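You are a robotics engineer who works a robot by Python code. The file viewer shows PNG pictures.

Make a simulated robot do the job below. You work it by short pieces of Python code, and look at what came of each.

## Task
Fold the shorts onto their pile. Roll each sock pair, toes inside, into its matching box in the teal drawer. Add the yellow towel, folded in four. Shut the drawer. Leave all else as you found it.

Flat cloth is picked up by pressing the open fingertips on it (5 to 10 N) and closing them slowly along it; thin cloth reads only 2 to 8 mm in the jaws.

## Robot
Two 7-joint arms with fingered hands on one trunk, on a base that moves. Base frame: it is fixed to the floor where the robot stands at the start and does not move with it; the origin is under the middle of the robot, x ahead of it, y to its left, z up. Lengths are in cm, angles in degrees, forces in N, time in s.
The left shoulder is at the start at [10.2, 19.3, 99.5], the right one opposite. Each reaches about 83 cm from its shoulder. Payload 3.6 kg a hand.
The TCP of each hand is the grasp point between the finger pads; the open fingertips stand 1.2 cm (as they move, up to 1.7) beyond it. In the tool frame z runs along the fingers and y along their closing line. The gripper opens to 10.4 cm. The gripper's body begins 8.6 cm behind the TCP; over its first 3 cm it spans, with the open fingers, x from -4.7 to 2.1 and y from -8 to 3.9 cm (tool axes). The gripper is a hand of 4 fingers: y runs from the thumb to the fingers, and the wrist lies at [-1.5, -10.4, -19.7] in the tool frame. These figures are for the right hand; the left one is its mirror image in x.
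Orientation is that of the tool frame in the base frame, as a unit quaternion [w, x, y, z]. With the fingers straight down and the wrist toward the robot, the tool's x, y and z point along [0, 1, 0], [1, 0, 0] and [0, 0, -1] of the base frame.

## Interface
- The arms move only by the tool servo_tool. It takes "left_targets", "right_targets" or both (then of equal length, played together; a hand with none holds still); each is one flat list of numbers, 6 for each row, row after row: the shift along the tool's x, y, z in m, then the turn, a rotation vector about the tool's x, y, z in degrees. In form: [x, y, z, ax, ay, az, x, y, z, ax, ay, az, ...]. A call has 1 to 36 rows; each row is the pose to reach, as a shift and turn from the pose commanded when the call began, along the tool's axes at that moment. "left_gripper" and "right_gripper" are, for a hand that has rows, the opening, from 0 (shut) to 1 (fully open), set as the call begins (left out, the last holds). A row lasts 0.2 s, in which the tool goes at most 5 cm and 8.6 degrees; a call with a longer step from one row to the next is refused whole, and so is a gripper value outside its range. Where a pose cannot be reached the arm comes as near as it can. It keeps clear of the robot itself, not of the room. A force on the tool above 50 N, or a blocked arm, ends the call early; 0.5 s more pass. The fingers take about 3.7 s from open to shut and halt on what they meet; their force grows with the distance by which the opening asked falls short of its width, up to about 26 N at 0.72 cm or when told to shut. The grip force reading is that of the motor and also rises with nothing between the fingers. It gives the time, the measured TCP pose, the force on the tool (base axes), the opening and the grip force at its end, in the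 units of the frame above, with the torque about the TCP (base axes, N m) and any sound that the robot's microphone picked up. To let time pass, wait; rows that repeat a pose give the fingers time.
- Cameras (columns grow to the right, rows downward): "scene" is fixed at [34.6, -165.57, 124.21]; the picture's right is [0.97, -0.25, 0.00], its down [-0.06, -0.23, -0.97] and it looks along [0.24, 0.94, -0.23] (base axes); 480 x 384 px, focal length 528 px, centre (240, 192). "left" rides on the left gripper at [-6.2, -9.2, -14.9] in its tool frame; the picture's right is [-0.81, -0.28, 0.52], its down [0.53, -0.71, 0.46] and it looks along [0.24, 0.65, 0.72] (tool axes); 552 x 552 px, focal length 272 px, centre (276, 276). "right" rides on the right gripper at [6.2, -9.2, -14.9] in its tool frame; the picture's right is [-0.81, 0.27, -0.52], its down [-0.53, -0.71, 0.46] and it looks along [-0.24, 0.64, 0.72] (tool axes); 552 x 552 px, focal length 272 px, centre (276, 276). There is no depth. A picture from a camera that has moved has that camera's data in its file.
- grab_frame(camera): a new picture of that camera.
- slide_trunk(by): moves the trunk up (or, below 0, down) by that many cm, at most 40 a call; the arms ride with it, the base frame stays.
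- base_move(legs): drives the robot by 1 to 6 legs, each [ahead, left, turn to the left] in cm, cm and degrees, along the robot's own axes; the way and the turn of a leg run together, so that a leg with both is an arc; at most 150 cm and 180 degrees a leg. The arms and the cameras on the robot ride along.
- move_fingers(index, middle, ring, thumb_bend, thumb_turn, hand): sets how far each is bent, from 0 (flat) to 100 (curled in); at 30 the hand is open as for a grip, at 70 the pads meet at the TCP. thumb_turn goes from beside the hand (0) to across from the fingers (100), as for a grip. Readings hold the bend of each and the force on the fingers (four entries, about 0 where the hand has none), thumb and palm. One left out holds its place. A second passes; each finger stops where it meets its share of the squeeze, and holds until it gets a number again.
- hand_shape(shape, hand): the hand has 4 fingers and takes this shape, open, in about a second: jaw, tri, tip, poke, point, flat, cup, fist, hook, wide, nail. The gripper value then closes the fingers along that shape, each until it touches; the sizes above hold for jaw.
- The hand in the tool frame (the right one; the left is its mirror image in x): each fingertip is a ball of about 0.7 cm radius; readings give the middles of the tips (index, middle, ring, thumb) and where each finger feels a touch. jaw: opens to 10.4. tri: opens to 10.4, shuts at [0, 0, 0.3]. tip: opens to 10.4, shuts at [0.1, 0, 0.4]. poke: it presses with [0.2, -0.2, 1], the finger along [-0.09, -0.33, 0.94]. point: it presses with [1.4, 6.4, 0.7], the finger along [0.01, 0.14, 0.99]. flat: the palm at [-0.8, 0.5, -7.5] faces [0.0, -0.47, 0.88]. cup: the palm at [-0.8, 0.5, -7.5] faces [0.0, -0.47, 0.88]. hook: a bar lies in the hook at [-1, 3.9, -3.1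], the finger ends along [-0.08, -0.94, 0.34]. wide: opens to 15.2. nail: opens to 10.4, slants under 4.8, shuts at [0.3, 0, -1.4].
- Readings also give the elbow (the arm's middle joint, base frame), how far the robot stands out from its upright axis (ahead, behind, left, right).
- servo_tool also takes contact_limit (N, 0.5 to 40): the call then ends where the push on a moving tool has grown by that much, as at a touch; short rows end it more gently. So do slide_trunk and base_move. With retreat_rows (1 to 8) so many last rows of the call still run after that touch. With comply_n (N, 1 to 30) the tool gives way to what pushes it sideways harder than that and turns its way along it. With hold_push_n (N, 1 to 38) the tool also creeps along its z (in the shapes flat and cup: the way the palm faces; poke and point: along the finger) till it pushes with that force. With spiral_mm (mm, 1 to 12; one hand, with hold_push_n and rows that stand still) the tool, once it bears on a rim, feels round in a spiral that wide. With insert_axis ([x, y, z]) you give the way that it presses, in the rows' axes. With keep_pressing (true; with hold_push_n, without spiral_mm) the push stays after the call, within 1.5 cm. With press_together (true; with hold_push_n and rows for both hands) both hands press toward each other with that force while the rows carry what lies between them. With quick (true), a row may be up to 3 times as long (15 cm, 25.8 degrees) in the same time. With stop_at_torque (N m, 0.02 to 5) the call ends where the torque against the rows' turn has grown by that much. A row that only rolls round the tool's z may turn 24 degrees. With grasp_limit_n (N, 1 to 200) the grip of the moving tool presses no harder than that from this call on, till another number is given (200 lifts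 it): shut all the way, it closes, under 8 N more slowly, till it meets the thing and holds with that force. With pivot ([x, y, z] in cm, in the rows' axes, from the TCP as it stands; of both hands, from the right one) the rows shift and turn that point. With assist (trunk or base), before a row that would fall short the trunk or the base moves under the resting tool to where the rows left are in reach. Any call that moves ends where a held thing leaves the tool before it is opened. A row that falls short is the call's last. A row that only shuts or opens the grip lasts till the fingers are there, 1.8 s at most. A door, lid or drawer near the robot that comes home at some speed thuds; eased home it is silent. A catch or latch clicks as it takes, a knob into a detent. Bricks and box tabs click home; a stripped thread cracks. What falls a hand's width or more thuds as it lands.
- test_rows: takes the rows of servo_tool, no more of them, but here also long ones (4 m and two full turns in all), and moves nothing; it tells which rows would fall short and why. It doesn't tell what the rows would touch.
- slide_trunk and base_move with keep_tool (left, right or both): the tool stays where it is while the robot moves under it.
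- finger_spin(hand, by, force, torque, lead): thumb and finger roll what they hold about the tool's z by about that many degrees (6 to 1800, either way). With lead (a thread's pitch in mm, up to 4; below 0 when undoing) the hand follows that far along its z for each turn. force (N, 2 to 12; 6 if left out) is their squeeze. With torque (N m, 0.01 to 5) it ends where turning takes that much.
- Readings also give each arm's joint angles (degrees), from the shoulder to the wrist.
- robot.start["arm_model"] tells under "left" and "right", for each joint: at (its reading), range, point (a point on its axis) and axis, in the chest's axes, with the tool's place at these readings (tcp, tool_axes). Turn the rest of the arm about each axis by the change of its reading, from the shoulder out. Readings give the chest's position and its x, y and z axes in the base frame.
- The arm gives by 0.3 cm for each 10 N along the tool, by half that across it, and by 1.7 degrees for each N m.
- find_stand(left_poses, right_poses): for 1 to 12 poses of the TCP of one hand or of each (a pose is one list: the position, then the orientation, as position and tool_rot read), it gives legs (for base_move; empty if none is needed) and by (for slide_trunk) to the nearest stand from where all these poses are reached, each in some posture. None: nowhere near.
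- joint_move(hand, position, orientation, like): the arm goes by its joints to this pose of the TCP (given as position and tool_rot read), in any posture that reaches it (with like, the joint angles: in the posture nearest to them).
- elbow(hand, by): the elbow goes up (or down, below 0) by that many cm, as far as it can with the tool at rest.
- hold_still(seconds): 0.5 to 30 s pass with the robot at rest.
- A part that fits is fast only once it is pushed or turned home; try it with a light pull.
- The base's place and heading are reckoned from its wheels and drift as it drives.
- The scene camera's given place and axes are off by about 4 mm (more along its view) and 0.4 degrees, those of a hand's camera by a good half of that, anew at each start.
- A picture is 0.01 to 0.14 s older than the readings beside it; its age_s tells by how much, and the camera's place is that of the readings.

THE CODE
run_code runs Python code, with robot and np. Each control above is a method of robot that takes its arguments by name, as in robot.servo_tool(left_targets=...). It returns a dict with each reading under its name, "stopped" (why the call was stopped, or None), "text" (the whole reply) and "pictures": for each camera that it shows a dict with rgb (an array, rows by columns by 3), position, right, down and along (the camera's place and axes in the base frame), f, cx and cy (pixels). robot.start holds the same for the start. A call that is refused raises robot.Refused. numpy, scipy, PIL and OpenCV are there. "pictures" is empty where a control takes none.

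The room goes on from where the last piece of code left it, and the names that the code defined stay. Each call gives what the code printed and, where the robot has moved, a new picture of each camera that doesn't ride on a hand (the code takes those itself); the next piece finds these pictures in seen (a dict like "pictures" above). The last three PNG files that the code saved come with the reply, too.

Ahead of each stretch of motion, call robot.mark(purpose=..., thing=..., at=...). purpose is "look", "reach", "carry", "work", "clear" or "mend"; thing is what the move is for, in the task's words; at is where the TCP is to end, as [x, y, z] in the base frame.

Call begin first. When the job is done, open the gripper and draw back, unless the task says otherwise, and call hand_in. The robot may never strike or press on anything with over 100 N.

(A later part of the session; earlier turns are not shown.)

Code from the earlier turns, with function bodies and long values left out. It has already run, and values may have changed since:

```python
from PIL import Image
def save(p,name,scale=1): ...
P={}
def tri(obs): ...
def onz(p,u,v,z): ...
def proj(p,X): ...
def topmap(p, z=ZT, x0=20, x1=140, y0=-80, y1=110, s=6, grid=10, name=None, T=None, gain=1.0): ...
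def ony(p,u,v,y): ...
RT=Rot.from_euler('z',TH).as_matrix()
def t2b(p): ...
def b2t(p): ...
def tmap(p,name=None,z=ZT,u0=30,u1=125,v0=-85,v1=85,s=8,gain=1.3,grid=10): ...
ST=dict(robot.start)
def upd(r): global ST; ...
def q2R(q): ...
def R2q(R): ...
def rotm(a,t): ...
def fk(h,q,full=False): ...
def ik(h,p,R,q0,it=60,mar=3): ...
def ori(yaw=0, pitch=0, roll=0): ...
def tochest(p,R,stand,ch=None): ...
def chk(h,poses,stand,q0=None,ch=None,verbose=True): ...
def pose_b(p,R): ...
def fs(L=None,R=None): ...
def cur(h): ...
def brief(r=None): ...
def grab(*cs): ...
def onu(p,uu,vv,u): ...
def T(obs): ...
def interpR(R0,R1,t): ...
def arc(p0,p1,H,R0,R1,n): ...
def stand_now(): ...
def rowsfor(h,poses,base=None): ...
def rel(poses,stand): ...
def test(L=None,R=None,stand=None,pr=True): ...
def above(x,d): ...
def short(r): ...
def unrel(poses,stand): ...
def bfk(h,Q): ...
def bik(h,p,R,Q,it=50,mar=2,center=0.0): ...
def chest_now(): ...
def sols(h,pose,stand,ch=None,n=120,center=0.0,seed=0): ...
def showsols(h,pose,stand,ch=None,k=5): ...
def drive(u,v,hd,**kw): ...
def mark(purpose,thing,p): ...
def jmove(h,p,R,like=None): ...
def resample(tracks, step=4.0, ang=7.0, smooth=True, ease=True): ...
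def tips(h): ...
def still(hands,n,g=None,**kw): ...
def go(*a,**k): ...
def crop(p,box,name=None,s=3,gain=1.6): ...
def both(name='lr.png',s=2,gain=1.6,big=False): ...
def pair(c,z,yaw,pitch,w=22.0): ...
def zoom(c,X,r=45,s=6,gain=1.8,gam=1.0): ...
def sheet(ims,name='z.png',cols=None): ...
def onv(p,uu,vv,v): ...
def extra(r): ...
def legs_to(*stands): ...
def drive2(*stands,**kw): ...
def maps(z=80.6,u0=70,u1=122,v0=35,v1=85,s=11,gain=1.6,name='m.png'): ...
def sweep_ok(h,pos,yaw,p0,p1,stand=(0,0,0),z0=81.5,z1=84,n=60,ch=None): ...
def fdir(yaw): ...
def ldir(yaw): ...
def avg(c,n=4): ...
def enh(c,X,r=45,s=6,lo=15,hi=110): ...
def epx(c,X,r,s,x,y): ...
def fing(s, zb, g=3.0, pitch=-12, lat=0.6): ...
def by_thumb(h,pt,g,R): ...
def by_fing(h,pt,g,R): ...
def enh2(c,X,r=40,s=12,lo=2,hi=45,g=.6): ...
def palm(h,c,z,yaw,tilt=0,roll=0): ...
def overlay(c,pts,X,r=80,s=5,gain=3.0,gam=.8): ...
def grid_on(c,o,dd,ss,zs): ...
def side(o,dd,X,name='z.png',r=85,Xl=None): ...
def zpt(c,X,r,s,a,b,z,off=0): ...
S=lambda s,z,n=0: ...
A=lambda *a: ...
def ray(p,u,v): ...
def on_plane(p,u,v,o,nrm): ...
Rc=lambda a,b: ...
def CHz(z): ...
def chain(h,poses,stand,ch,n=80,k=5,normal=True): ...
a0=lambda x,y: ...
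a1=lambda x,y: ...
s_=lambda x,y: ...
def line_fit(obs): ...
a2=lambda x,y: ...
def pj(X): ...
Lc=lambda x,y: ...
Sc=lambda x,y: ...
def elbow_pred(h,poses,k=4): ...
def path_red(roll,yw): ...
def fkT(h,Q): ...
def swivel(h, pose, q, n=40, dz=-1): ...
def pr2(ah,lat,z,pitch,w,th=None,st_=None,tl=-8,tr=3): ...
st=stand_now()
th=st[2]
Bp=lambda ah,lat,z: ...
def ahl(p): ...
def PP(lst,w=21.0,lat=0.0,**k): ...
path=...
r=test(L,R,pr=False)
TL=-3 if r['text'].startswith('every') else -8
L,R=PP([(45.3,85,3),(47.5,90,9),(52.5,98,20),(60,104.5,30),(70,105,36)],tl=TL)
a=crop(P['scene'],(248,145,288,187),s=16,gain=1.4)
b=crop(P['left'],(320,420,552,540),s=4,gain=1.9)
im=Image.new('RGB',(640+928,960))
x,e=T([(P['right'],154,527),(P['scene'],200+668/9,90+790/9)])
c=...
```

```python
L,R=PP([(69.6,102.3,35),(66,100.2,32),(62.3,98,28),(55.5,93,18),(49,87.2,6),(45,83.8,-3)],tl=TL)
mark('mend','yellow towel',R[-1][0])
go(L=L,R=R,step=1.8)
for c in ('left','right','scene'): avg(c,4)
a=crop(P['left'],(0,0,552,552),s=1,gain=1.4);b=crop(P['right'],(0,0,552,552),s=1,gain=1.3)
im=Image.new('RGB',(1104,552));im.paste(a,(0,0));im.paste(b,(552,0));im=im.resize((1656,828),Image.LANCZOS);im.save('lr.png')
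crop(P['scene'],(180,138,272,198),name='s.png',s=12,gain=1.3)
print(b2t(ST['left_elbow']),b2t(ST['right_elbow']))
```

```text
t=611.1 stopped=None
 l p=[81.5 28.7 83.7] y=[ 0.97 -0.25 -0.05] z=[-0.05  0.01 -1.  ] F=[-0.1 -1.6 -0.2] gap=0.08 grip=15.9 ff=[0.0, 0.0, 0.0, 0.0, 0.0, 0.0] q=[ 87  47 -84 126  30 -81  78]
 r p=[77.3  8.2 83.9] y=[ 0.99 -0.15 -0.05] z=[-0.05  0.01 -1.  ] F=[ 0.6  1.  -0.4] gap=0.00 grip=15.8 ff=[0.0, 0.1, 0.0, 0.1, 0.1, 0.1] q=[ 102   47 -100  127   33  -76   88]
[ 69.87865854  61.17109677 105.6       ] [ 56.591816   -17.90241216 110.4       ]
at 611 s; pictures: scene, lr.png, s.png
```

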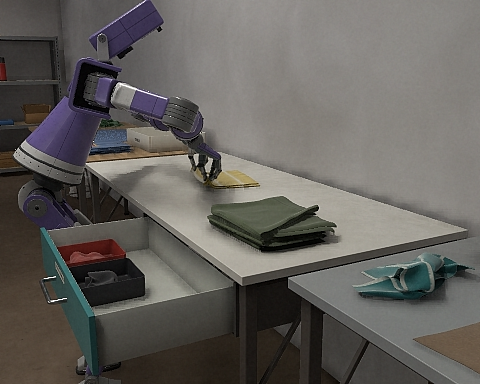

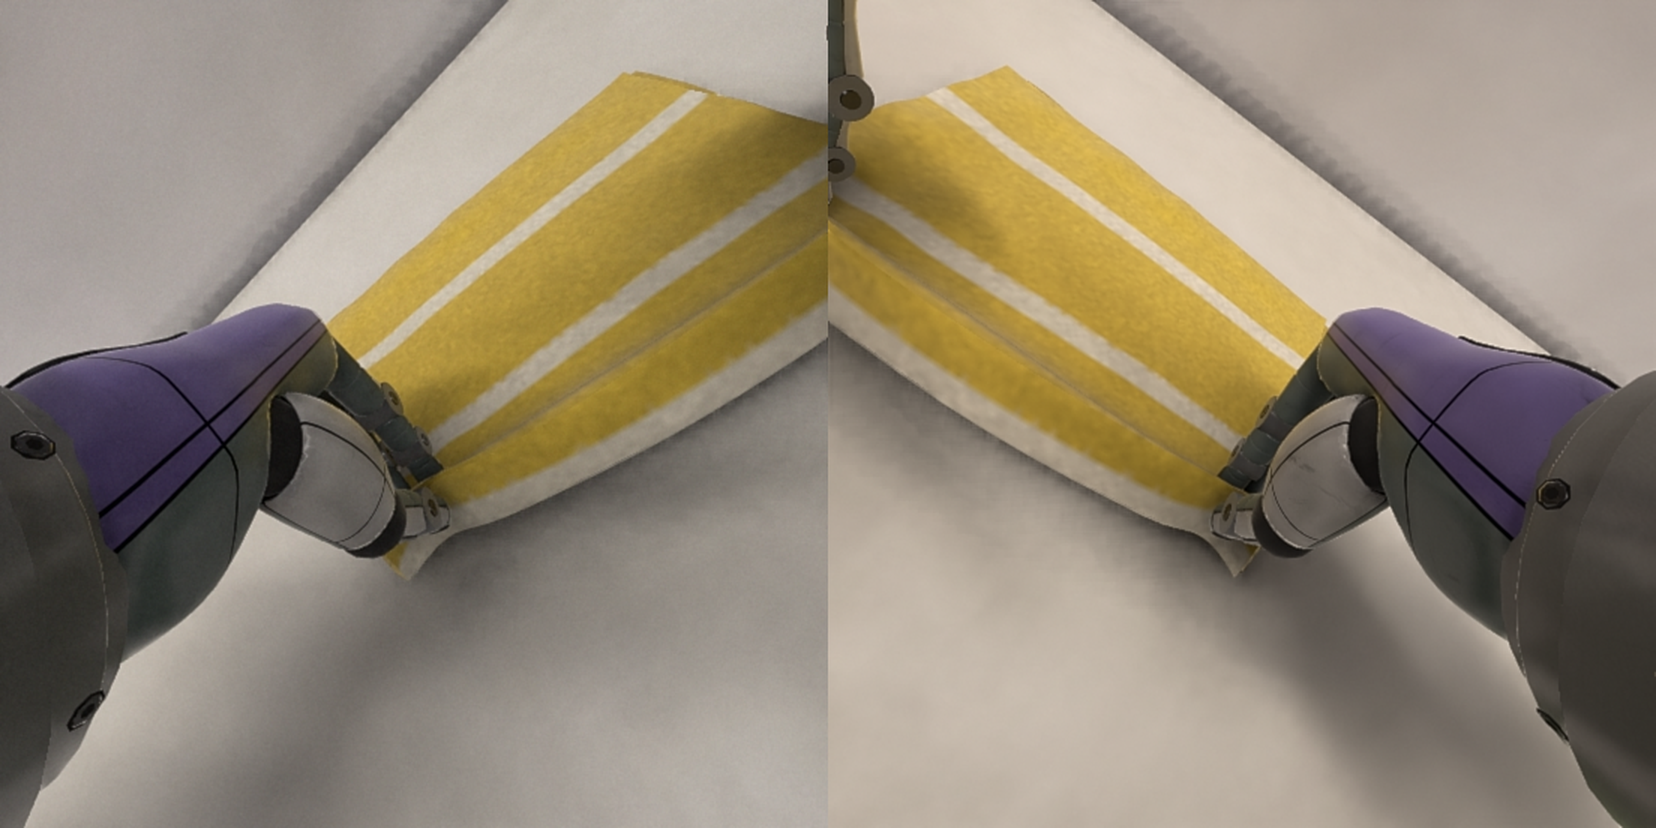

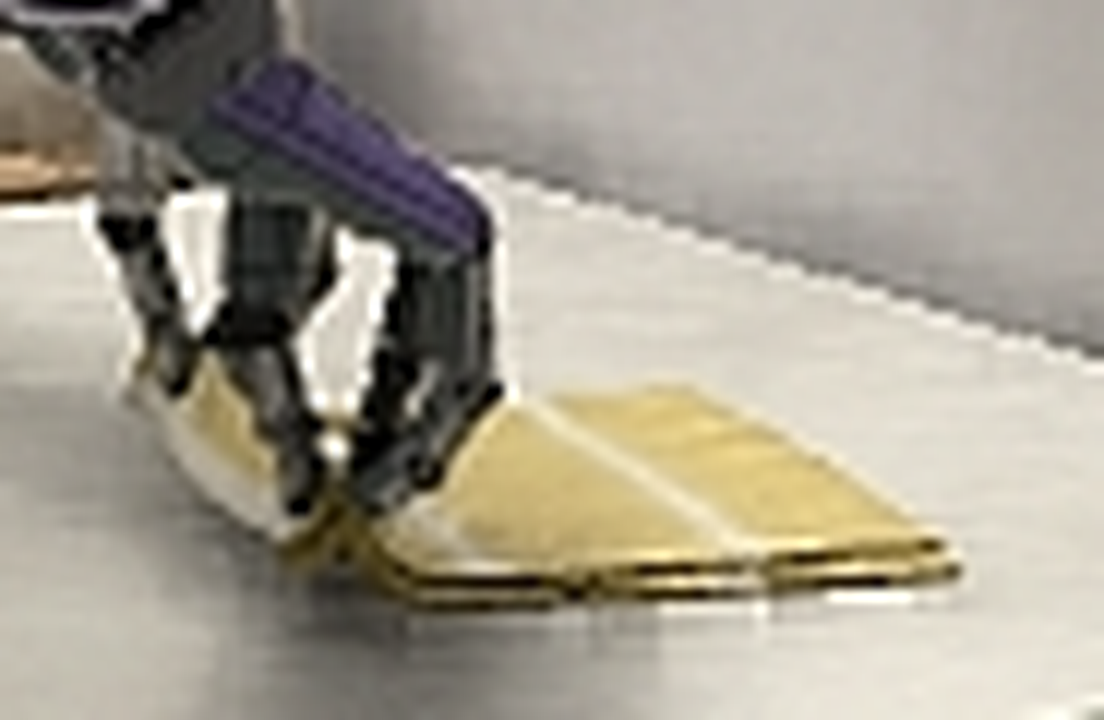

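```python
L,R=PP([(45.0,81.85,1)],tl=TL)
mark('mend','yellow towel',Bp(42.2,-10.5,81.7))
go(L=L,R=R,step=0.7,show=False);brief()
def rows_shift(h,d,n):
    p,Rm=cur(h);s=Rm.T@np.array(d)/100
    return [float(x) for k in range(1,n+1) for x in (*(s*k/n),0,0,0)]
d=-fdir(th)*2.7
r=upd(robot.servo_tool(left_targets=rows_shift('left',d,9),right_targets=rows_shift('right',d,9),left_gripper=0.43,right_gripper=0.43,hold_push_n=3));extra(r)
brief()
for c in ('left','right','scene'): avg(c,4)
a=crop(P['left'],(0,0,552,552),s=1,gain=1.4);b=crop(P['right'],(0,0,552,552),s=1,gain=1.3)
im=Image.new('RGB',(1104,552));im.paste(a,(0,0));im.paste(b,(552,0));im=im.resize((1656,828),Image.LANCZOS);im.save('lr.png')
crop(P['scene'],(180,138,272,198),name='s.png',s=12,gain=1.3)
```

```text
t=612.4 stopped=None
 l p=[81.5 28.6 82. ] y=[ 0.97 -0.25  0.02] z=[ 0.02 -0.   -1.  ] F=[-0.4 -1.7  2.2] gap=0.08 grip=16.1 ff=[0.0, 0.0, 0.0, 0.0, 0.1, 0.0] q=[ 84  47 -86 127  21 -79  81]
 r p=[77.4  8.1 82. ] y=[ 0.99 -0.14  0.02] z=[ 0.02 -0.01 -1.  ] F=[-0.7  1.1  4.5] gap=0.00 grip=15.9 ff=[0.0, 0.0, 0.0, 0.0, 0.0, 0.1] q=[ 100   46 -104  127   24  -75   92]
t=614.7 stopped=None
 l p=[78.9 29.1 81.7] y=[ 0.97 -0.25  0.02] z=[ 0.02 -0.   -1.  ] F=[ 1.1 -1.   2.9] gap=4.37 grip=0.2 ff=[0.0, 0.0, 0.0, 0.0, 0.0, 0.0] q=[ 82  48 -87 131  18 -82  84]
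 r p=[74.7  8.5 81.7] y=[ 0.99 -0.14  0.02] z=[ 0.02 -0.01 -1.  ] F=[1.1 0.  1.7] gap=4.45 grip=0.0 ff=[0.0, 0.0, 0.0, 0.1, 0.0, 0.1] q=[  97   48 -104  132   20  -79   94]
at 615 s; pictures: scene, lr.png, s.png
```

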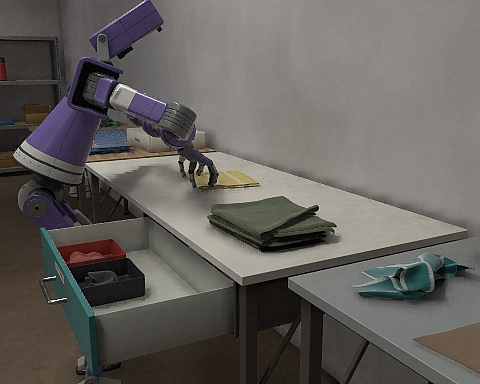

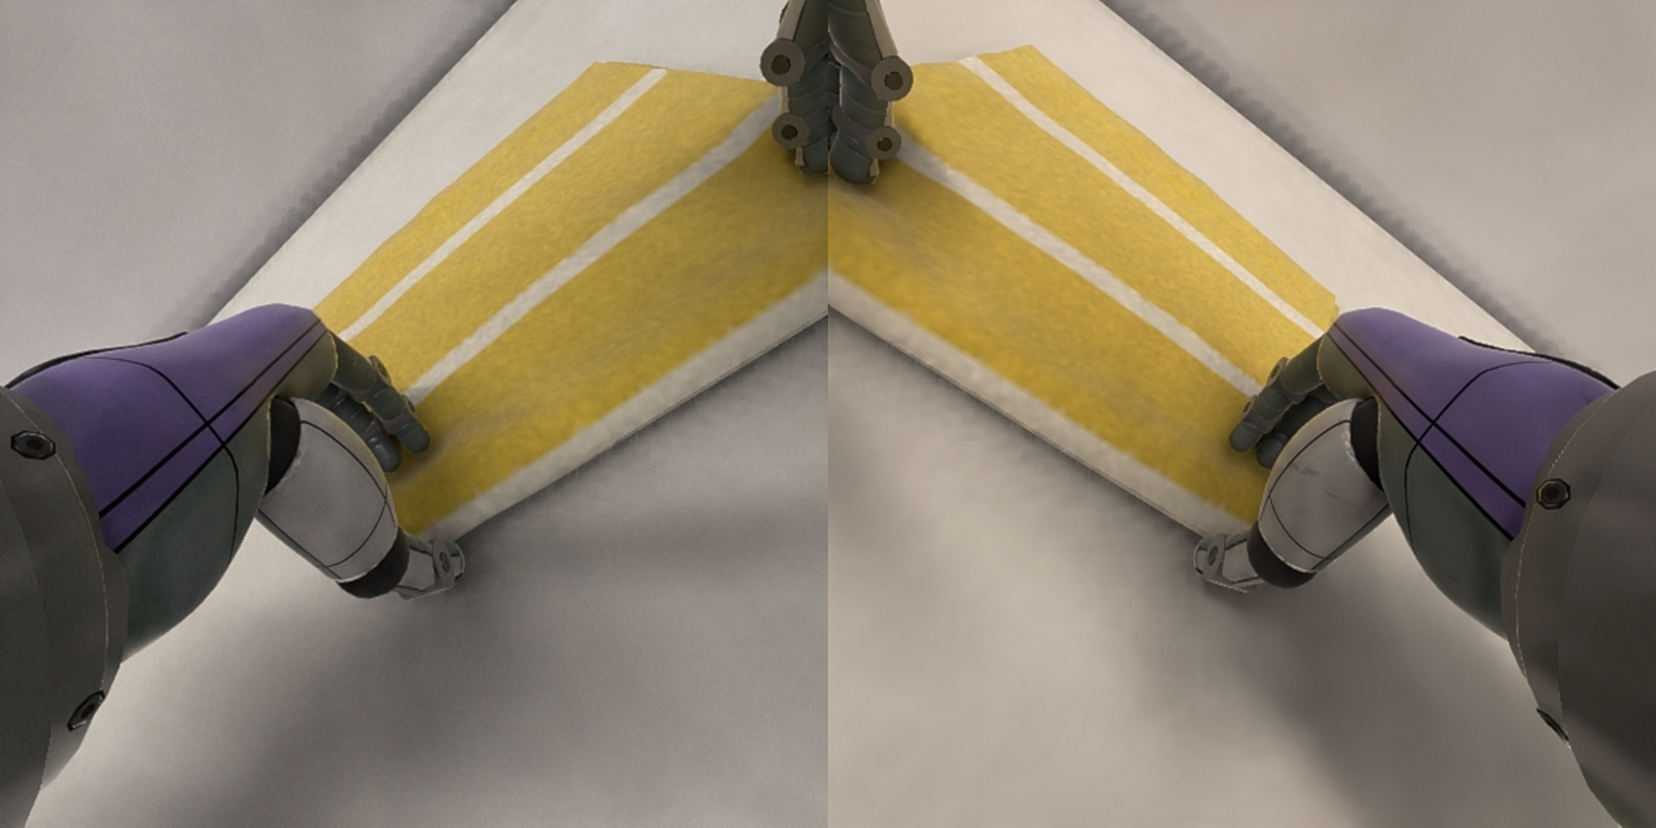

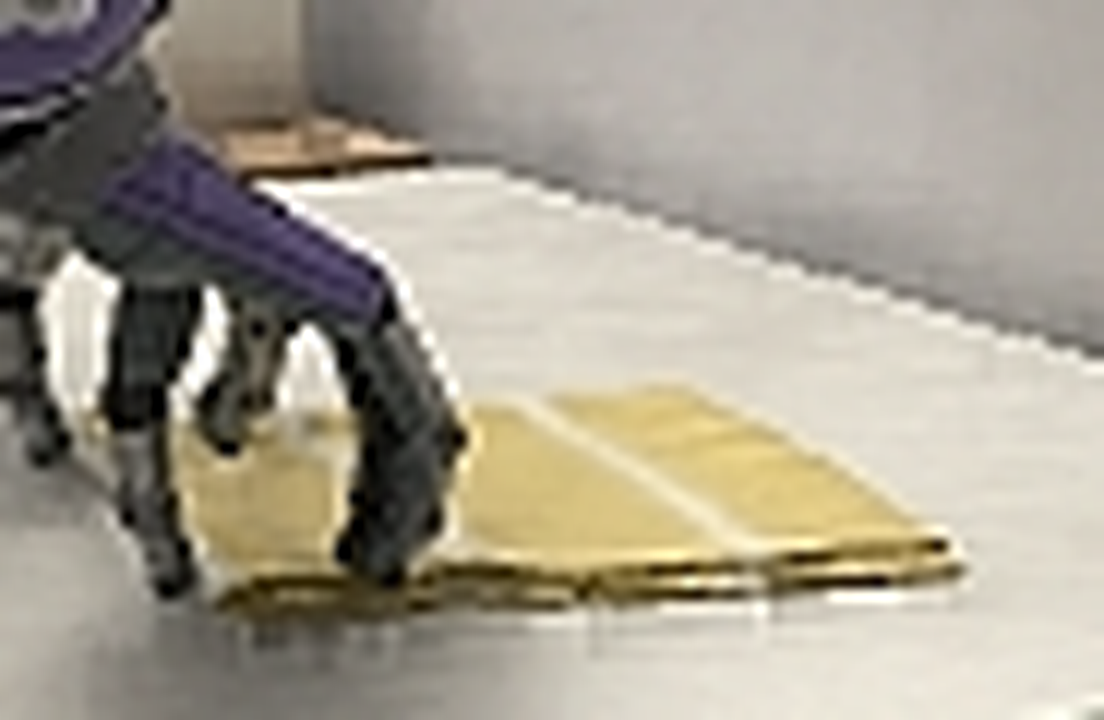

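```python
def amap(p,z,a0=34,a1=70,l0=-20,l1=20,s=18,gain=1.3,grid=2):
    aa=np.linspace(a1,a0,int((a1-a0)*s));ll=np.linspace(l1,l0,int((l1-l0)*s))
    Aa,Ll=np.meshgrid(aa,ll,indexing='ij')
    X=A(st[0],st[1],z)+Aa[...,None]*fdir(th)+Ll[...,None]*ldir(th)
    Xb=X@RT.T
    d=Xb-np.array(p['position']);zc=d@np.array(p['along'])
    px=p['cx']+p['f']*(d@np.array(p['right']))/zc;py=p['cy']+p['f']*(d@np.array(p['down']))/zc
    px[zc<=0]=-9
    import cv2
    im=cv2.remap(np.clip(p['rgb'].astype(np.float32)*gain,0,255),px.astype(np.float32),py.astype(np.float32),cv2.INTER_CUBIC).clip(0,255).astype(np.uint8).copy()
    ov=im.copy()
    for a in range(int(np.ceil(a0/grid)*grid),a1+1,grid):
        y=int((a1-a)*s);cv2.line(ov,(0,y),(im.shape[1],y),(0,255,255),1);cv2.putText(im,str(a),(2,y),0,0.4,(0,0,255),1);cv2.putText(ov,str(a),(2,y),0,0.4,(0,0,255),1)
    for l in range(int(np.ceil(l0/grid)*grid),l1+1,grid):
        x=int((l1-l)*s);cv2.line(ov,(x,0),(x,im.shape[0]),(0,255,255),1);cv2.putText(im,str(l),(x,12),0,0.4,(0,0,255),1);cv2.putText(ov,str(l),(x,12),0,0.4,(0,0,255),1)
    return (0.78*im+0.22*ov).astype(np.uint8)
print(np.allclose(t2b(np.array([1.,2,3])),np.array([1.,2,3])@RT.T))
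Image.fromarray(np.hstack([amap(P['left'],80.9),amap(P['right'],80.9)])).save('m.png')
for n,l,r_ in [('far right top',(397,41),(338,196.5))]:
    x,e=T([(P['left'],*l),(P['right'],*r_)]);print(n,ahl(x),e)
```

```text
True
far right top [ 61.8 -12.   82.3] [0.07, 0.07]
at 615 s; pictures: m.png
```

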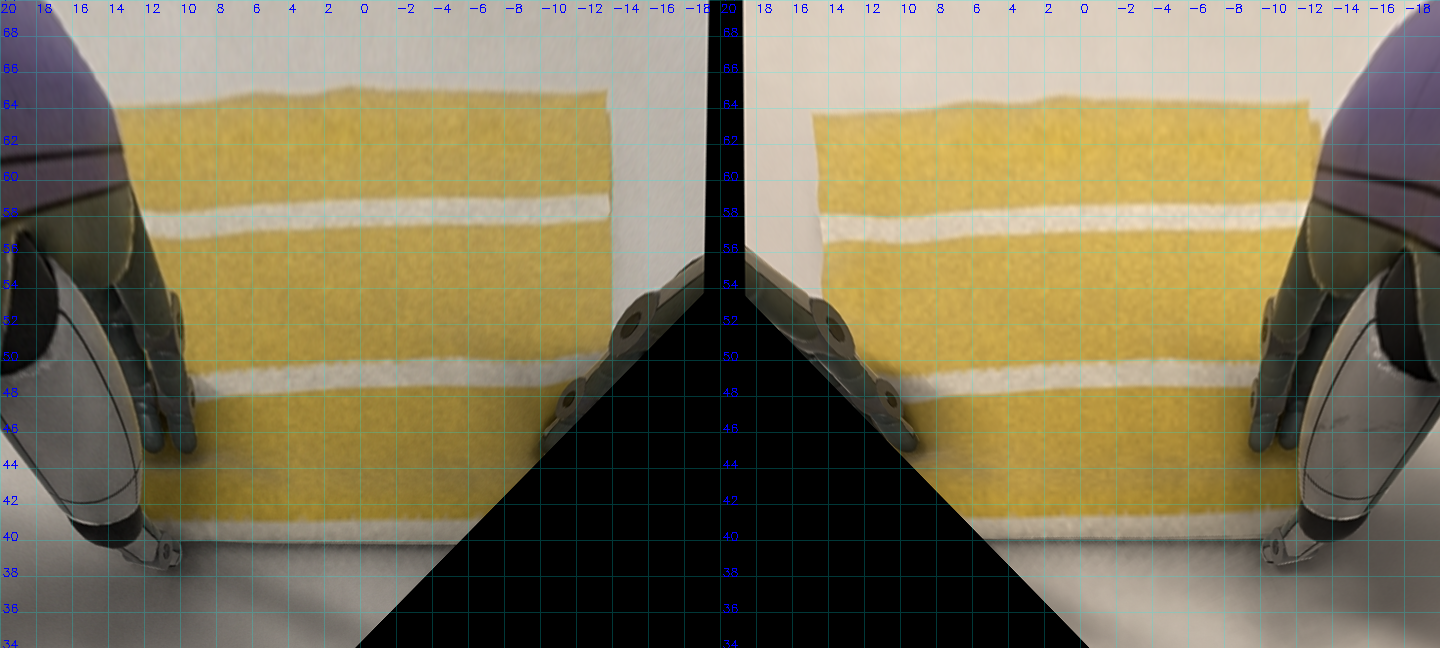

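```python
lay=[(41.5,92),(41.3,76),(35,71.8),(27,65.3)]
def layposes(vL=-41.7,d=17.8,rr=-17,rl=0,pl=0,pr=0,lay=lay):
    L=[(A(u,vL,z),ori(-90-88,pl,rl)) for u,z in lay];R=[(A(u,vL-d,z),ori(-90+88,pr,rr)) for u,z in lay];return L,R
for stand in [(22,11,-78),(22,10,-72),(24,11,-84),(20,12,-68),(25,10.5,-90)]:
    for cz in (100,104,108):
        L,R=layposes()
        print(stand,cz,'| L',chain('left',L,stand,CHz(cz)),'| R',chain('right',R,stand,CHz(cz)))
print(CHz(104)[0],CHz(100)[0])
print([k for k in ST if 'stand' in k or 'out' in k])
```

```text
(22, 11, -78) 100 | L 30 [137  36 -79  78 -56  85 127] [112  20 -90  79 -76  55 129] | R 25 [141   2 -88  34 111 -64 -51] [109  28 -79  61  94 -46 -59]
(22, 11, -78) 104 | L 36 [134  36 -86  79 -54  79 123] [107  17 -94  72 -73  51 123] | R 25 [135   2 -90  34 -69  60 127] [106  24 -87  51 -75  41 111]
(22, 11, -78) 108 | L 37 [129  36 -89  78 -55  75 119] [101  14 -94  64 -71  50 116] | R 10 [128   0 -90  31 111 -58 -56] [ 97  16 -74  37 100 -44 -80]
(22, 10, -72) 100 | L 31 [138  27 -80  75 -55  84 125] [113  12 -92  75 -75  55 127] | R 38 [132  16 -67  54  86 -72 -39] [ 99  39 -65  72  83 -50 -53]
(22, 10, -72) 104 | L 32 [131  28 -81  75 -58  82 123] [106   9 -92  68 -75  55 121] | R 39 [127  16 -71  54  87 -67 -40] [ 95  35 -67  64  86 -46 -59]
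(22, 10, -72) 108 | L 29 [123  27 -80  74 -62  80 121] [ 98   6 -90  59 -76  55 114] | R 38 [130  17 -94  53 107 -53 -44] [ 95  31 -78  54  99 -39 -69]
(24, 11, -84) 100 | L 30 [140  44 -83  86 -55  81 131] [113  27 -92  86 -78  51 135] | R 9 [140 -14 -76  11 -76  70 116] [110  20 -80  53 -82  48 114]
(24, 11, -84) 104 | L 37 [132  45 -82  86 -58  78 129] [106  24 -92  79 -78  49 129] | R 9 [134 -14 -86  11 -66  66 114] [106  15 -84  41 -73  45 104]
(24, 11, -84) 108 | L 41 [129  44 -89  86 -57  73 124] [101  21 -95  71 -74  47 122] | R none at 0 (0.5)
(20, 12, -68) 100 | L 27 [139  18 -83  60 -52  88 116] [114   4 -92  62 -69  59 118] | R 39 [131  16 -63  47  83 -73 -43] [ 97  39 -60  68  82 -52 -55]
(20, 12, -68) 104 | L 24 [131  18 -81  60 -58  86 115] [106   1 -90  54 -71  60 111] | R 40 [129  17 -75  47  92 -65 -44] [ 96  36 -68  60  90 -45 -62]
(20, 12, -68) 108 | L 19 [126  17 -84  59 -58  83 111] [ 99  -4 -90  41 -70  60 102] | R 37 [ 132   17 -102   45  116  -51  -49] [ 96  32 -79  48 104 -39 -72]
(25, 10.5, -90) 100 | L 31 [133  53 -72  93 -60  84 137] [108  36 -86  93 -84  52 141] | R none at 0 (1.4)
(25, 10.5, -90) 104 | L 35 [126  54 -74  94 118 -80 -46] [ 97  33 -80  87  92 -54 -44] | R none at 0 (1.5)
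(25, 10.5, -90) 108 | L 42 [126  54 -85  93 -60  73 129] [ 99  30 -93  79 -79  44 128] | R none at 0 (1.7)
[  8.00306611   0.         104.        ] [  8.8213899   0.        100.       ]
['stands out', "left joints allow a turn about the tool's z of", "right joints allow a turn about the tool's z of", 'left hand out of reach, approached as far as the arm can']
at 615 s; pictures: none, as the robot has not moved
```

```python
Lw=[(Bp(42.3,10.3,84.3),ori(th-4,1)),(Bp(42.2,6.0,86.5),ori(th-45,1)),(Bp(42.0,0.1,84.6),ori(th-88,1))]
Rw=[(Bp(42.6,-10.4,84.3),ori(th+4,1)),(Bp(53,-6.5,86.5),ori(th+42,2,-7)),(Bp(59.8,0.4,84.6),ori(th+88,3,-16))]
r=test(Lw,Rw,pr=False);print(r['text'][:200])
mark('reach','yellow towel',Rw[-1][0])
go(L=Lw,R=Rw)
print(b2t(ST['left_elbow']),b2t(ST['right_elbow']))
print([ahl(t) for t in tips('left')],[ahl(t) for t in tips('right')])
for c in ('left','right'): avg(c,3)
Image.fromarray(np.hstack([amap(P['left'],80.9),amap(P['right'],80.9)])).save('m.png')
```

```text
every row is in reach
left fingertips at the last pose, as now bent (base frame): [[69.6, 33.3, 84.1], [71.4, 33.5, 84.1], [72.9, 33.4, 84.5], [69.8, 39.2, 84.1]]
right fingertips at the last pose, as
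t=618.1 stopped=None
 l p=[76.5 19.1 84.5] y=[-0.16 -0.99  0.02] z=[-0.01 -0.02 -1.  ] F=[-0.  -0.5 -0.3] gap=4.41 grip=0.0 ff=[0.0, 0.0, 0.0, 0.1, 0.1, 0.0] q=[102  40 -96 110  87 -43 -22]
 r p=[94.  16.  84.4] y=[0.21 0.98 0.05] z=[ 0.28 -0.01 -0.96] F=[ 0.3  0.  -0.2] gap=4.41 grip=0.0 ff=[0.1, 0.1, 0.0, 0.0, 0.0, 0.0] q=[ 109   26 -103   76  111  -33  -58]
[ 73.75546146  57.16355399 110.2       ] [ 64.8432279   -9.58831559 112.5       ]
[array([41.6, -2.8, 84.1]), array([43.3, -2.8, 84.1]), array([44.8, -2.8, 84.5]), array([41.9,  3.1, 84.1])] [array([59.3,  3.4, 84.1]), array([60.9,  3.5, 84.6]), array([62.4,  3.4, 85.3]), array([59.7, -2.5, 84. ])]
at 618 s; pictures: scene, m.png
```

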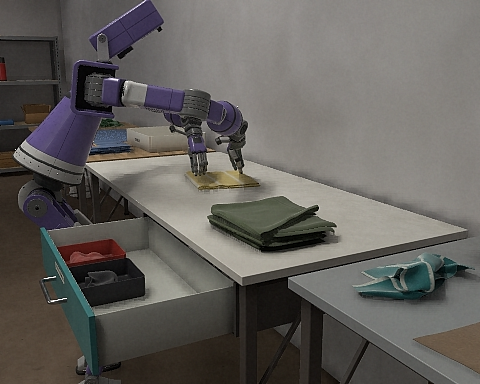

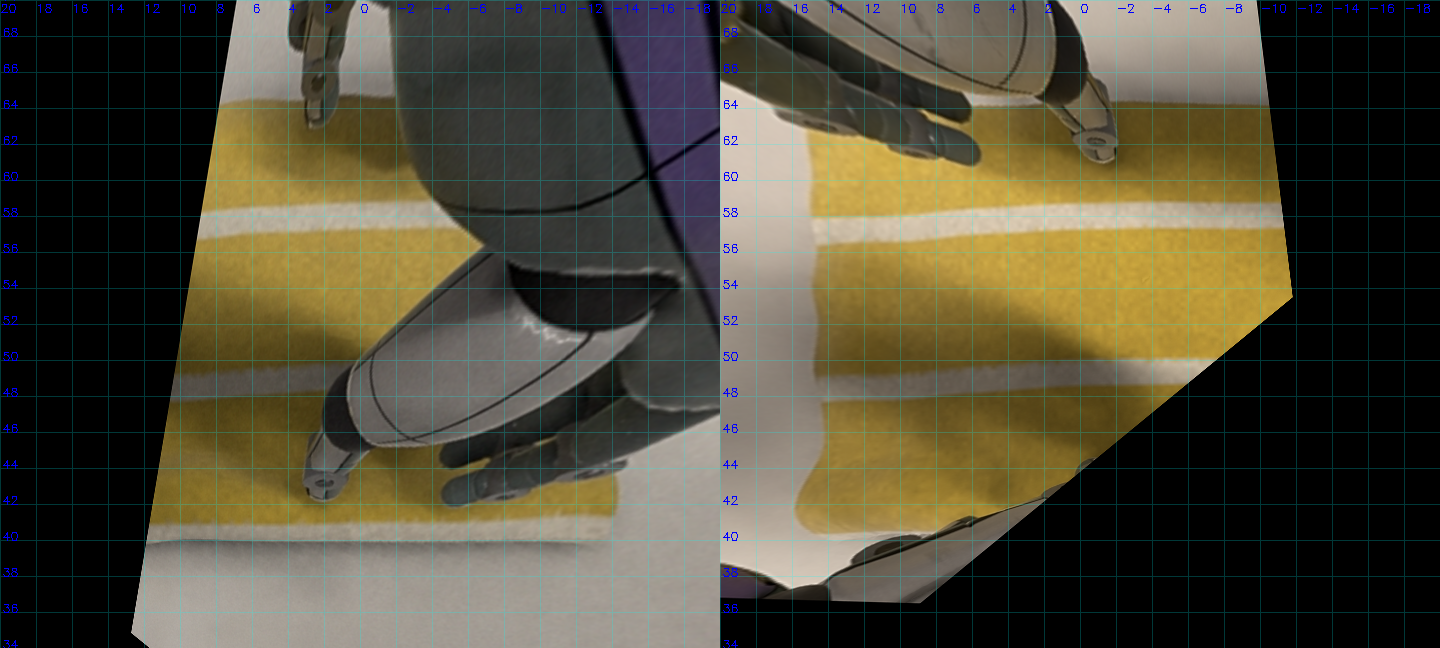

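```python
Lw=[(Bp(42.1,0.2,82.2),ori(th-89,0))];Rw=[(Bp(59.7,0.6,82.3),ori(th+89,2,-16))]
mark('reach','yellow towel',Rw[-1][0])
go(L=Lw,R=Rw,step=1.2,show=False)
still(['left','right'],5,hold_push_n=6);brief()
mark('work','yellow towel',Rw[-1][0])
still(['left','right'],9,g=0,hold_push_n=6,grasp_limit_n=16);brief()
both('lr.png',gain=1.4,big=True)
avg('scene',3);crop(P['scene'],(180,138,272,198),name='s.png',s=12,gain=1.3)
print(ahl(cur('left')[0]),ahl(cur('right')[0]))
```

```text
>> left_mean force: [0.7, -0.08, 3.11]
   >> right_mean force: [-0.8, -0.15, 2.97]
t=620.4 stopped=None
 l p=[76.6 19.  81.7] y=[-0.17 -0.98  0.  ] z=[ 0. -0. -1.] F=[1.6 0.1 5.4] gap=4.45 grip=0.1 ff=[0.0, 0.1, 0.0, 0.0, 0.1, 0.1] q=[100  38 -97 106  86 -42 -26]
 r p=[94.2 16.  81.7] y=[0.2  0.98 0.03] z=[ 0.28 -0.03 -0.96] F=[-1.  -0.3  4.8] gap=4.64 grip=0.1 ff=[0.0, 0.0, 0.0, 0.0, 0.0, 0.0] q=[ 106   24 -102   72  110  -33  -62]
   >> left_mean force: [1.46, -0.59, 5.7]
   >> right_mean force: [-0.72, 0.18, 6.07]
t=624.7 stopped=None
 l p=[76.7 19.  81.7] y=[-0.17 -0.98  0.  ] z=[ 0. -0. -1.] F=[ 1.4 -1.   5.9] gap=0.00 grip=16.0 ff=[0.0, 0.0, 0.0, 0.1, 0.0, 0.0] q=[100  38 -97 106  86 -42 -26]
 r p=[94.3 16.1 81.9] y=[0.2  0.98 0.04] z=[ 0.29 -0.02 -0.96] F=[0.6 0.6 6.5] gap=0.00 grip=16.1 ff=[0.0, 0.0, 0.0, 0.1, 0.0, 0.0] q=[ 106   24 -102   72  110  -33  -62]
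[42.2  0.1 81.7] [60.   0.7 81.9]
at 625 s; pictures: scene, lr.png, s.png
```

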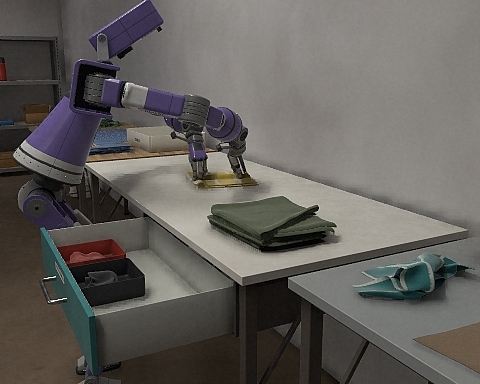

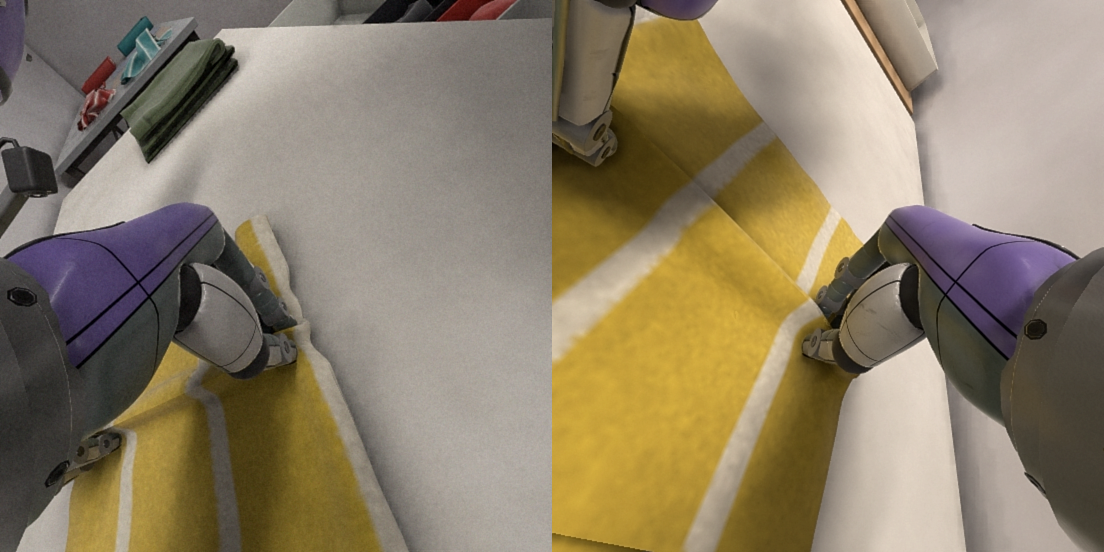

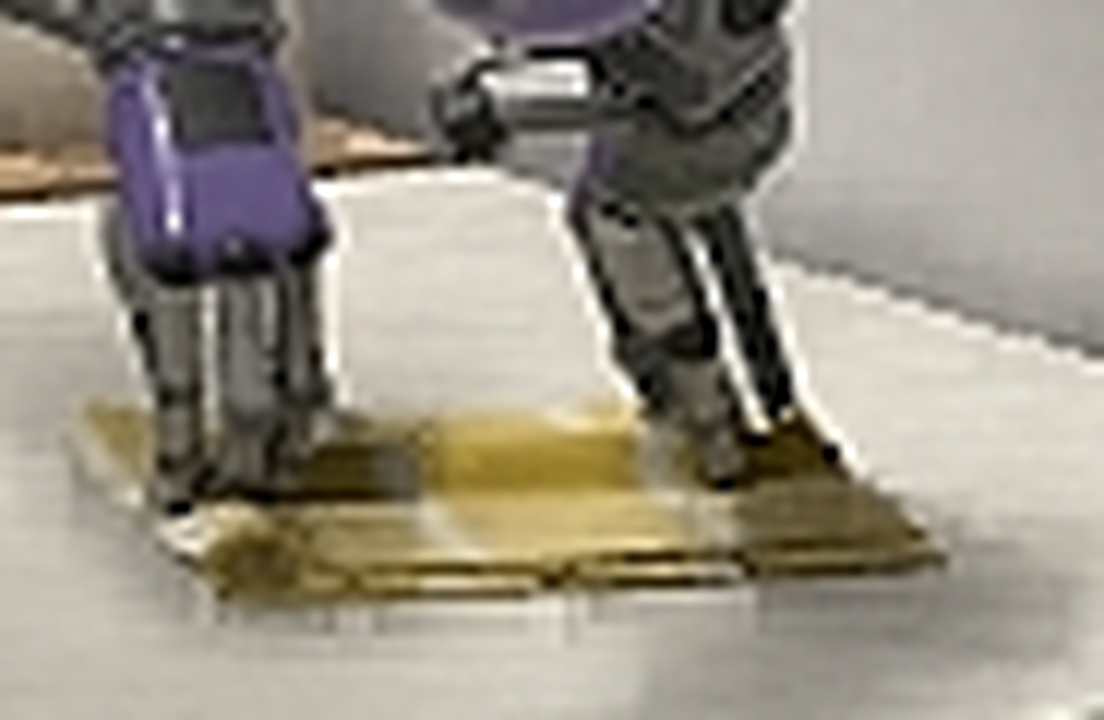

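```python
pl,Rl=cur('left');pr_,Rr=cur('right')
up=lambda dz:np.array([0,0,dz])
Lw=[(pl+up(3),Rl),(pl+up(20),Rl)];Rw=[(pr_+up(2.9),Rr),(pr_+up(19.8),Rr)]
r=test(Lw,Rw,pr=False);print(r['text'][:100])
mark('work','yellow towel',Rw[-1][0])
go(L=Lw,R=Rw,step=1.8)
print(b2t(ST['left_elbow']),b2t(ST['right_elbow']),chest_now()[0],ST['stands out'])
for c in ('left','right','scene'): avg(c,4)
a=crop(P['left'],(0,0,552,552),s=1,gain=1.4);b=crop(P['right'],(0,0,552,552),s=1,gain=1.3)
im=Image.new('RGB',(1104,552));im.paste(a,(0,0));im.paste(b,(552,0));im=im.resize((1656,828),Image.LANCZOS);im.save('lr.png')
crop(P['scene'],(175,105,275,195),name='s.png',s=11,gain=1.3)
```

```text
every row is in reach
left fingertips at the last pose, as now bent (base frame): [[69.7, 36.1, 101.
t=627.8 stopped=None
 l p=[ 76.8  19.  101.4] y=[-0.17 -0.98 -0.  ] z=[-0.  0. -1.] F=[ 1.2 -1.  -0.4] gap=0.00 grip=16.2 ff=[0.0, 0.1, 0.1, 0.0, 0.0, 0.1] q=[119  40 -84 114 104 -60 -18]
 r p=[ 94.3  16.1 101.3] y=[0.2  0.98 0.04] z=[ 0.28 -0.02 -0.96] F=[-1.3  0.4 -0.8] gap=0.00 grip=16.4 ff=[0.0, 0.0, 0.1, 0.0, 0.1, 0.0] q=[126  28 -98  81 114 -48 -49]
[ 74.60320653  57.26998843 118.3       ] [ 64.39375003 -10.61201948 121.2       ] [  5.35771626  -0.15772275 118.36      ] [64.0, 26.0, 44.0, 38.0]
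at 628 s; pictures: scene, lr.png, s.png
```

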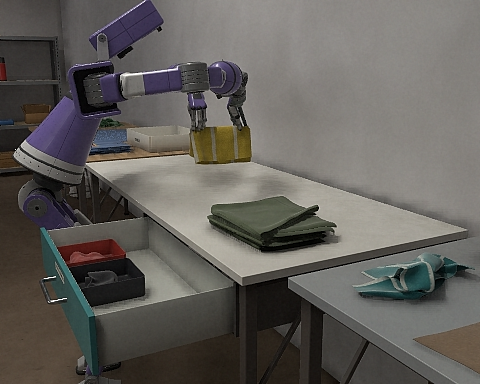

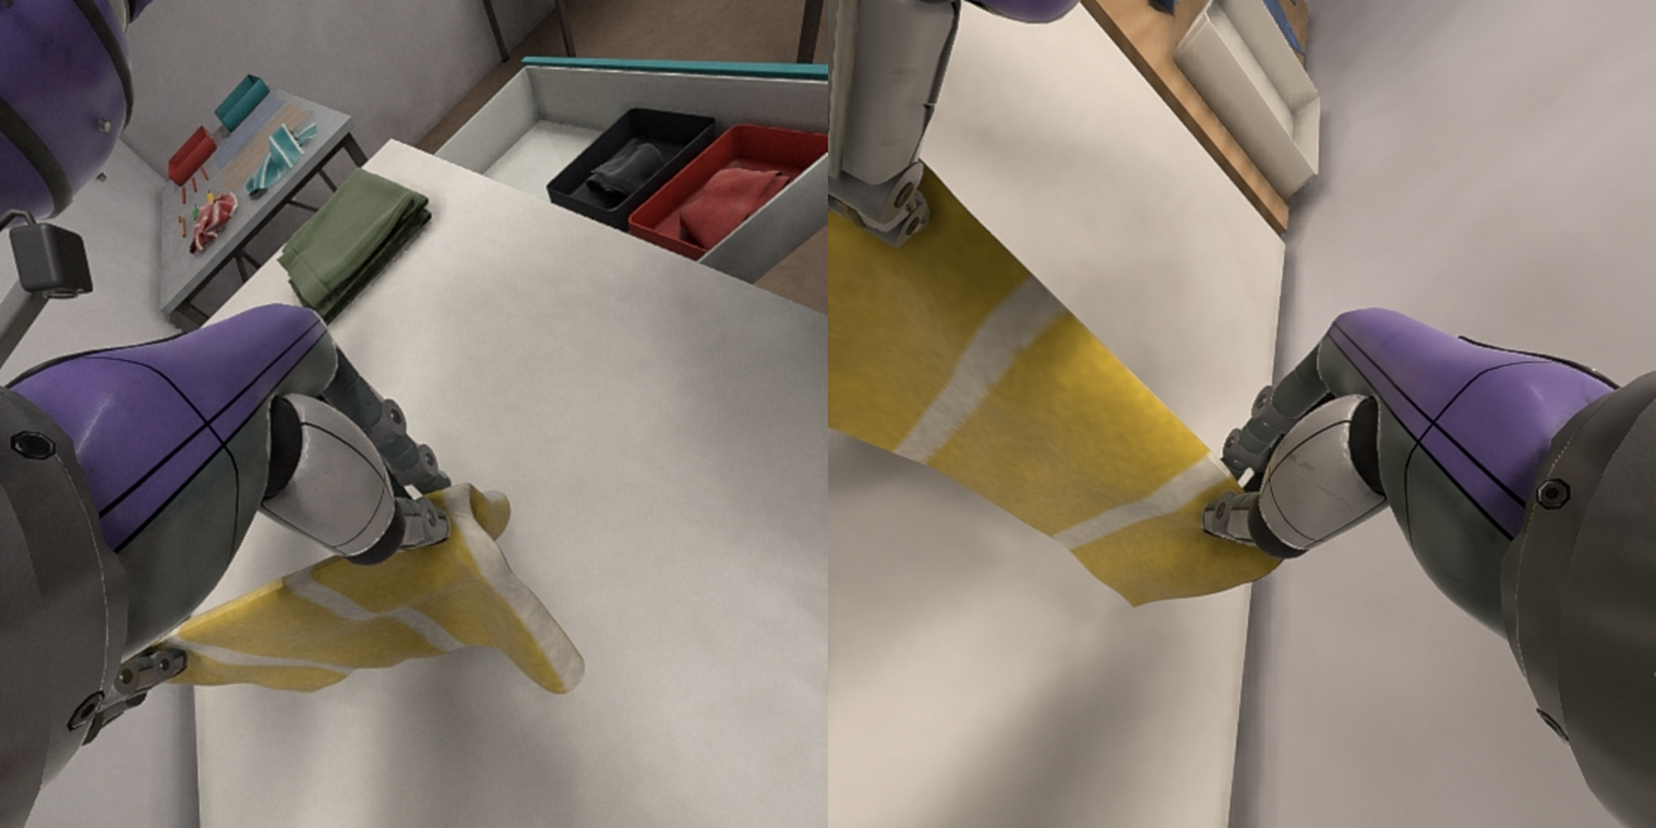

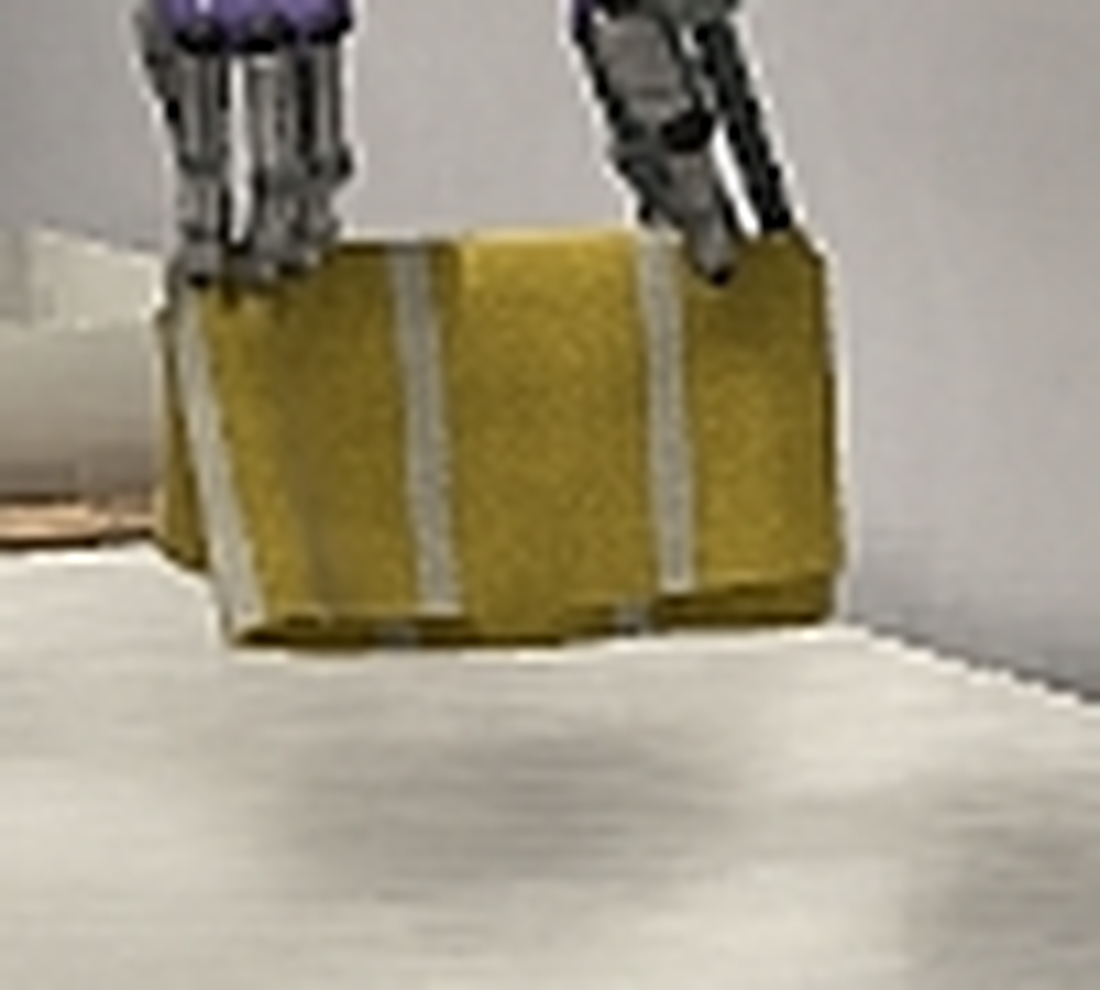

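```python
crop(P['left'],(250,290,420,480),name='z.png',s=6,gain=1.5)
S=P['scene'];L_=P['left'];R_=P['right']
sp=lambda x,y:(175+x/11,105+y/11)
# scene offset from known TCPs
for h in ('left','right'):
    t=tips(h);print(h,[np.round((np.array(proj(S,t2b(x))[0])-[175,105])*11) for x in t])
for n,l,s_ in [('left half corner',(383,458),sp(163,555)),('right half corner',(336,340),sp(232,640))]:
    x,e=T([(L_,*l),(S,*s_)]);print(n,ahl(x),e)
x,e=T([(R_,204,403),(S,*sp(838,572))]);print('far right top corner',ahl(x),e)
x,e=T([(R_,152,359),(S,*sp(668,592))]);print('stripe near edge right half',ahl(x),e)
for z in (87,88,89,90,91,92):
    print(z,ahl(on_plane(L_,383,458,(0,0,z),(0,0,1))),ahl(on_plane(L_,336,340,(0,0,z),(0,0,1))),ahl(on_plane(L_,210,461,(0,0,z),(0,0,1))),ahl(on_plane(R_,204,403,(0,0,z),(0,0,1))))
```

```text
left [array([237., 243.]), array([288., 247.]), array([330., 234.]), array([249., 243.])]
right [array([713., 237.]), array([762., 225.]), array([803., 198.]), array([742., 240.])]
left half corner [41.2  8.2 89. ] [0.9, 0.9]
right half corner [41.2 -3.  87.8] [0.69, 0.69]
far right top corner [63.8 -2.  89.1] [0.74, 0.74]
stripe near edge right half [57.8 -0.7 88.3] [0.64, 0.64]
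87 [42.6  8.  87. ] [42.  -3.5 87. ] [61.9  2.5 87. ] [66.  -1.5 87. ]
88 [42.4  8.  88. ] [41.8 -3.1 88. ] [61.   2.7 88. ] [65.4 -1.8 88. ]
89 [42.1  8.  89. ] [41.6 -2.7 89. ] [60.1  2.9 89. ] [64.8 -2.  89. ]
90 [41.9  8.1 90. ] [41.4 -2.2 90. ] [59.2  3.1 90. ] [64.2 -2.3 90. ]
91 [41.7  8.1 91. ] [41.2 -1.8 91. ] [58.3  3.4 91. ] [63.5 -2.6 91. ]
92 [41.5  8.2 92. ] [41.  -1.4 92. ] [57.5  3.6 92. ] [62.9 -2.9 92. ]
at 628 s; pictures: z.png
```

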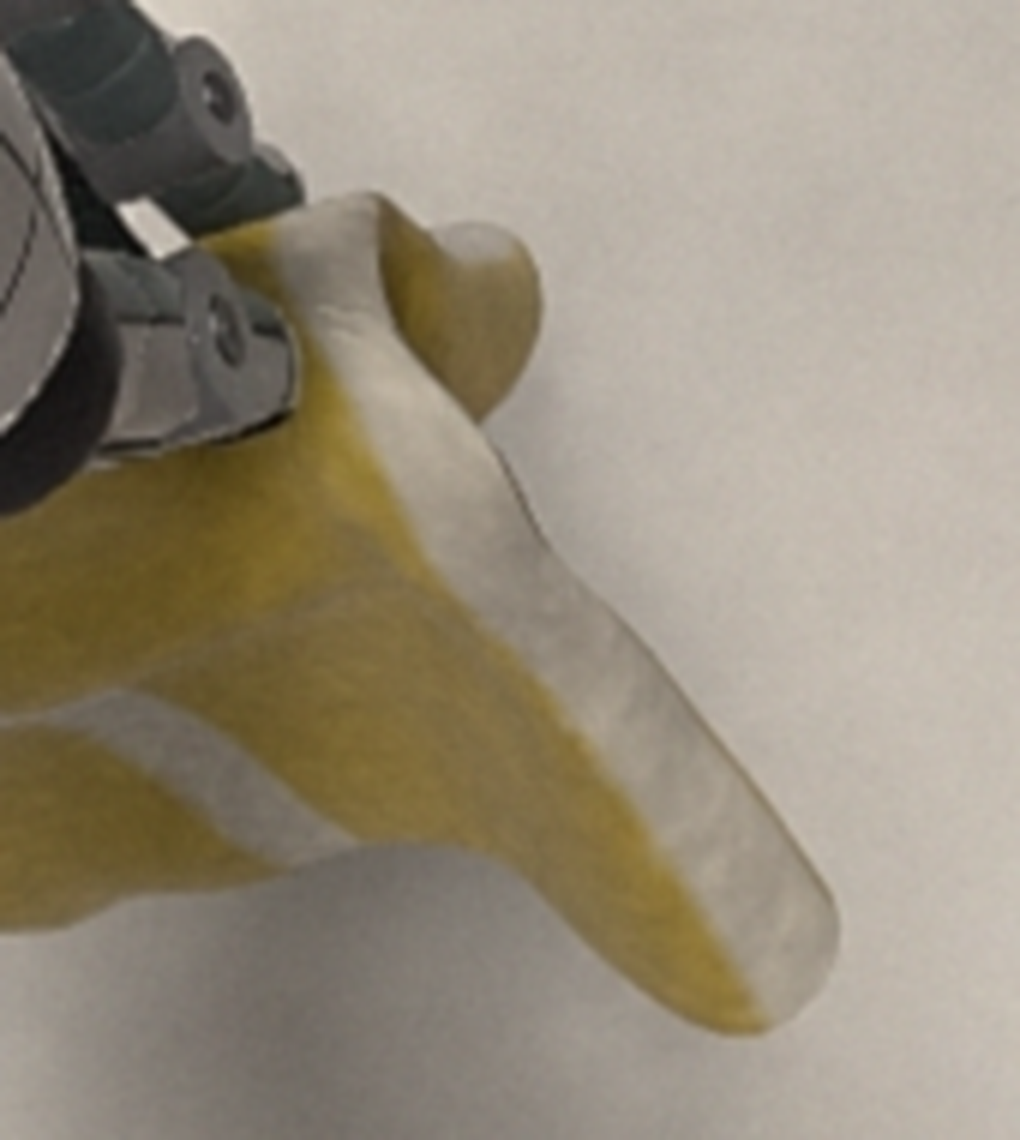

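```python
avg('scene',6);S=P['scene']
im=crop(S,(0,150,160,384),s=5,gain=1.7)
from PIL import ImageDraw
d=ImageDraw.Draw(im)
for lat,col in [(-17,'yellow')]:
    for z in (50,55,60,65,70,75,80):
        pts=[(np.array(proj(S,t2b(Bp(a,lat,z)))[0])-[0,150])*5 for a in range(-25,21,5)]
        for a,p in zip(range(-25,21,5),pts):
            d.ellipse([p[0]-2,p[1]-2,p[0]+2,p[1]+2],fill=col)
            if z==80: d.text((p[0]-6,p[1]-14),str(a),fill='cyan')
        d.text((pts[-1][0]+5,pts[-1][1]-5),str(z),fill='cyan')
im.save('s.png')
print(robot.start.keys() if hasattr(robot.start,'keys') else None)
```

```text
dict_keys(['stopped', 'text', 'time_s', 'left_position', 'left_tool_rot', 'left_force', 'left_moment', 'left_finger_gap', 'left_grip_force', 'left_shape', 'left_bend', 'left_finger forces', 'left_fingertips', 'left_joint angles', 'left_elbow', 'right_position', 'right_tool_rot', 'right_force', 'right_moment', 'right_finger_gap', 'right_grip_force', 'right_shape', 'right_bend', 'right_finger forces', 'right_fingertips', 'right_joint angles', 'right_elbow', 'trunk travel left (down, up)', 'robot x, y, heading', 'stands out', 'chest position', 'chest axes', 'pictures', 'arm_model'])
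at 630 s; pictures: s.png
```

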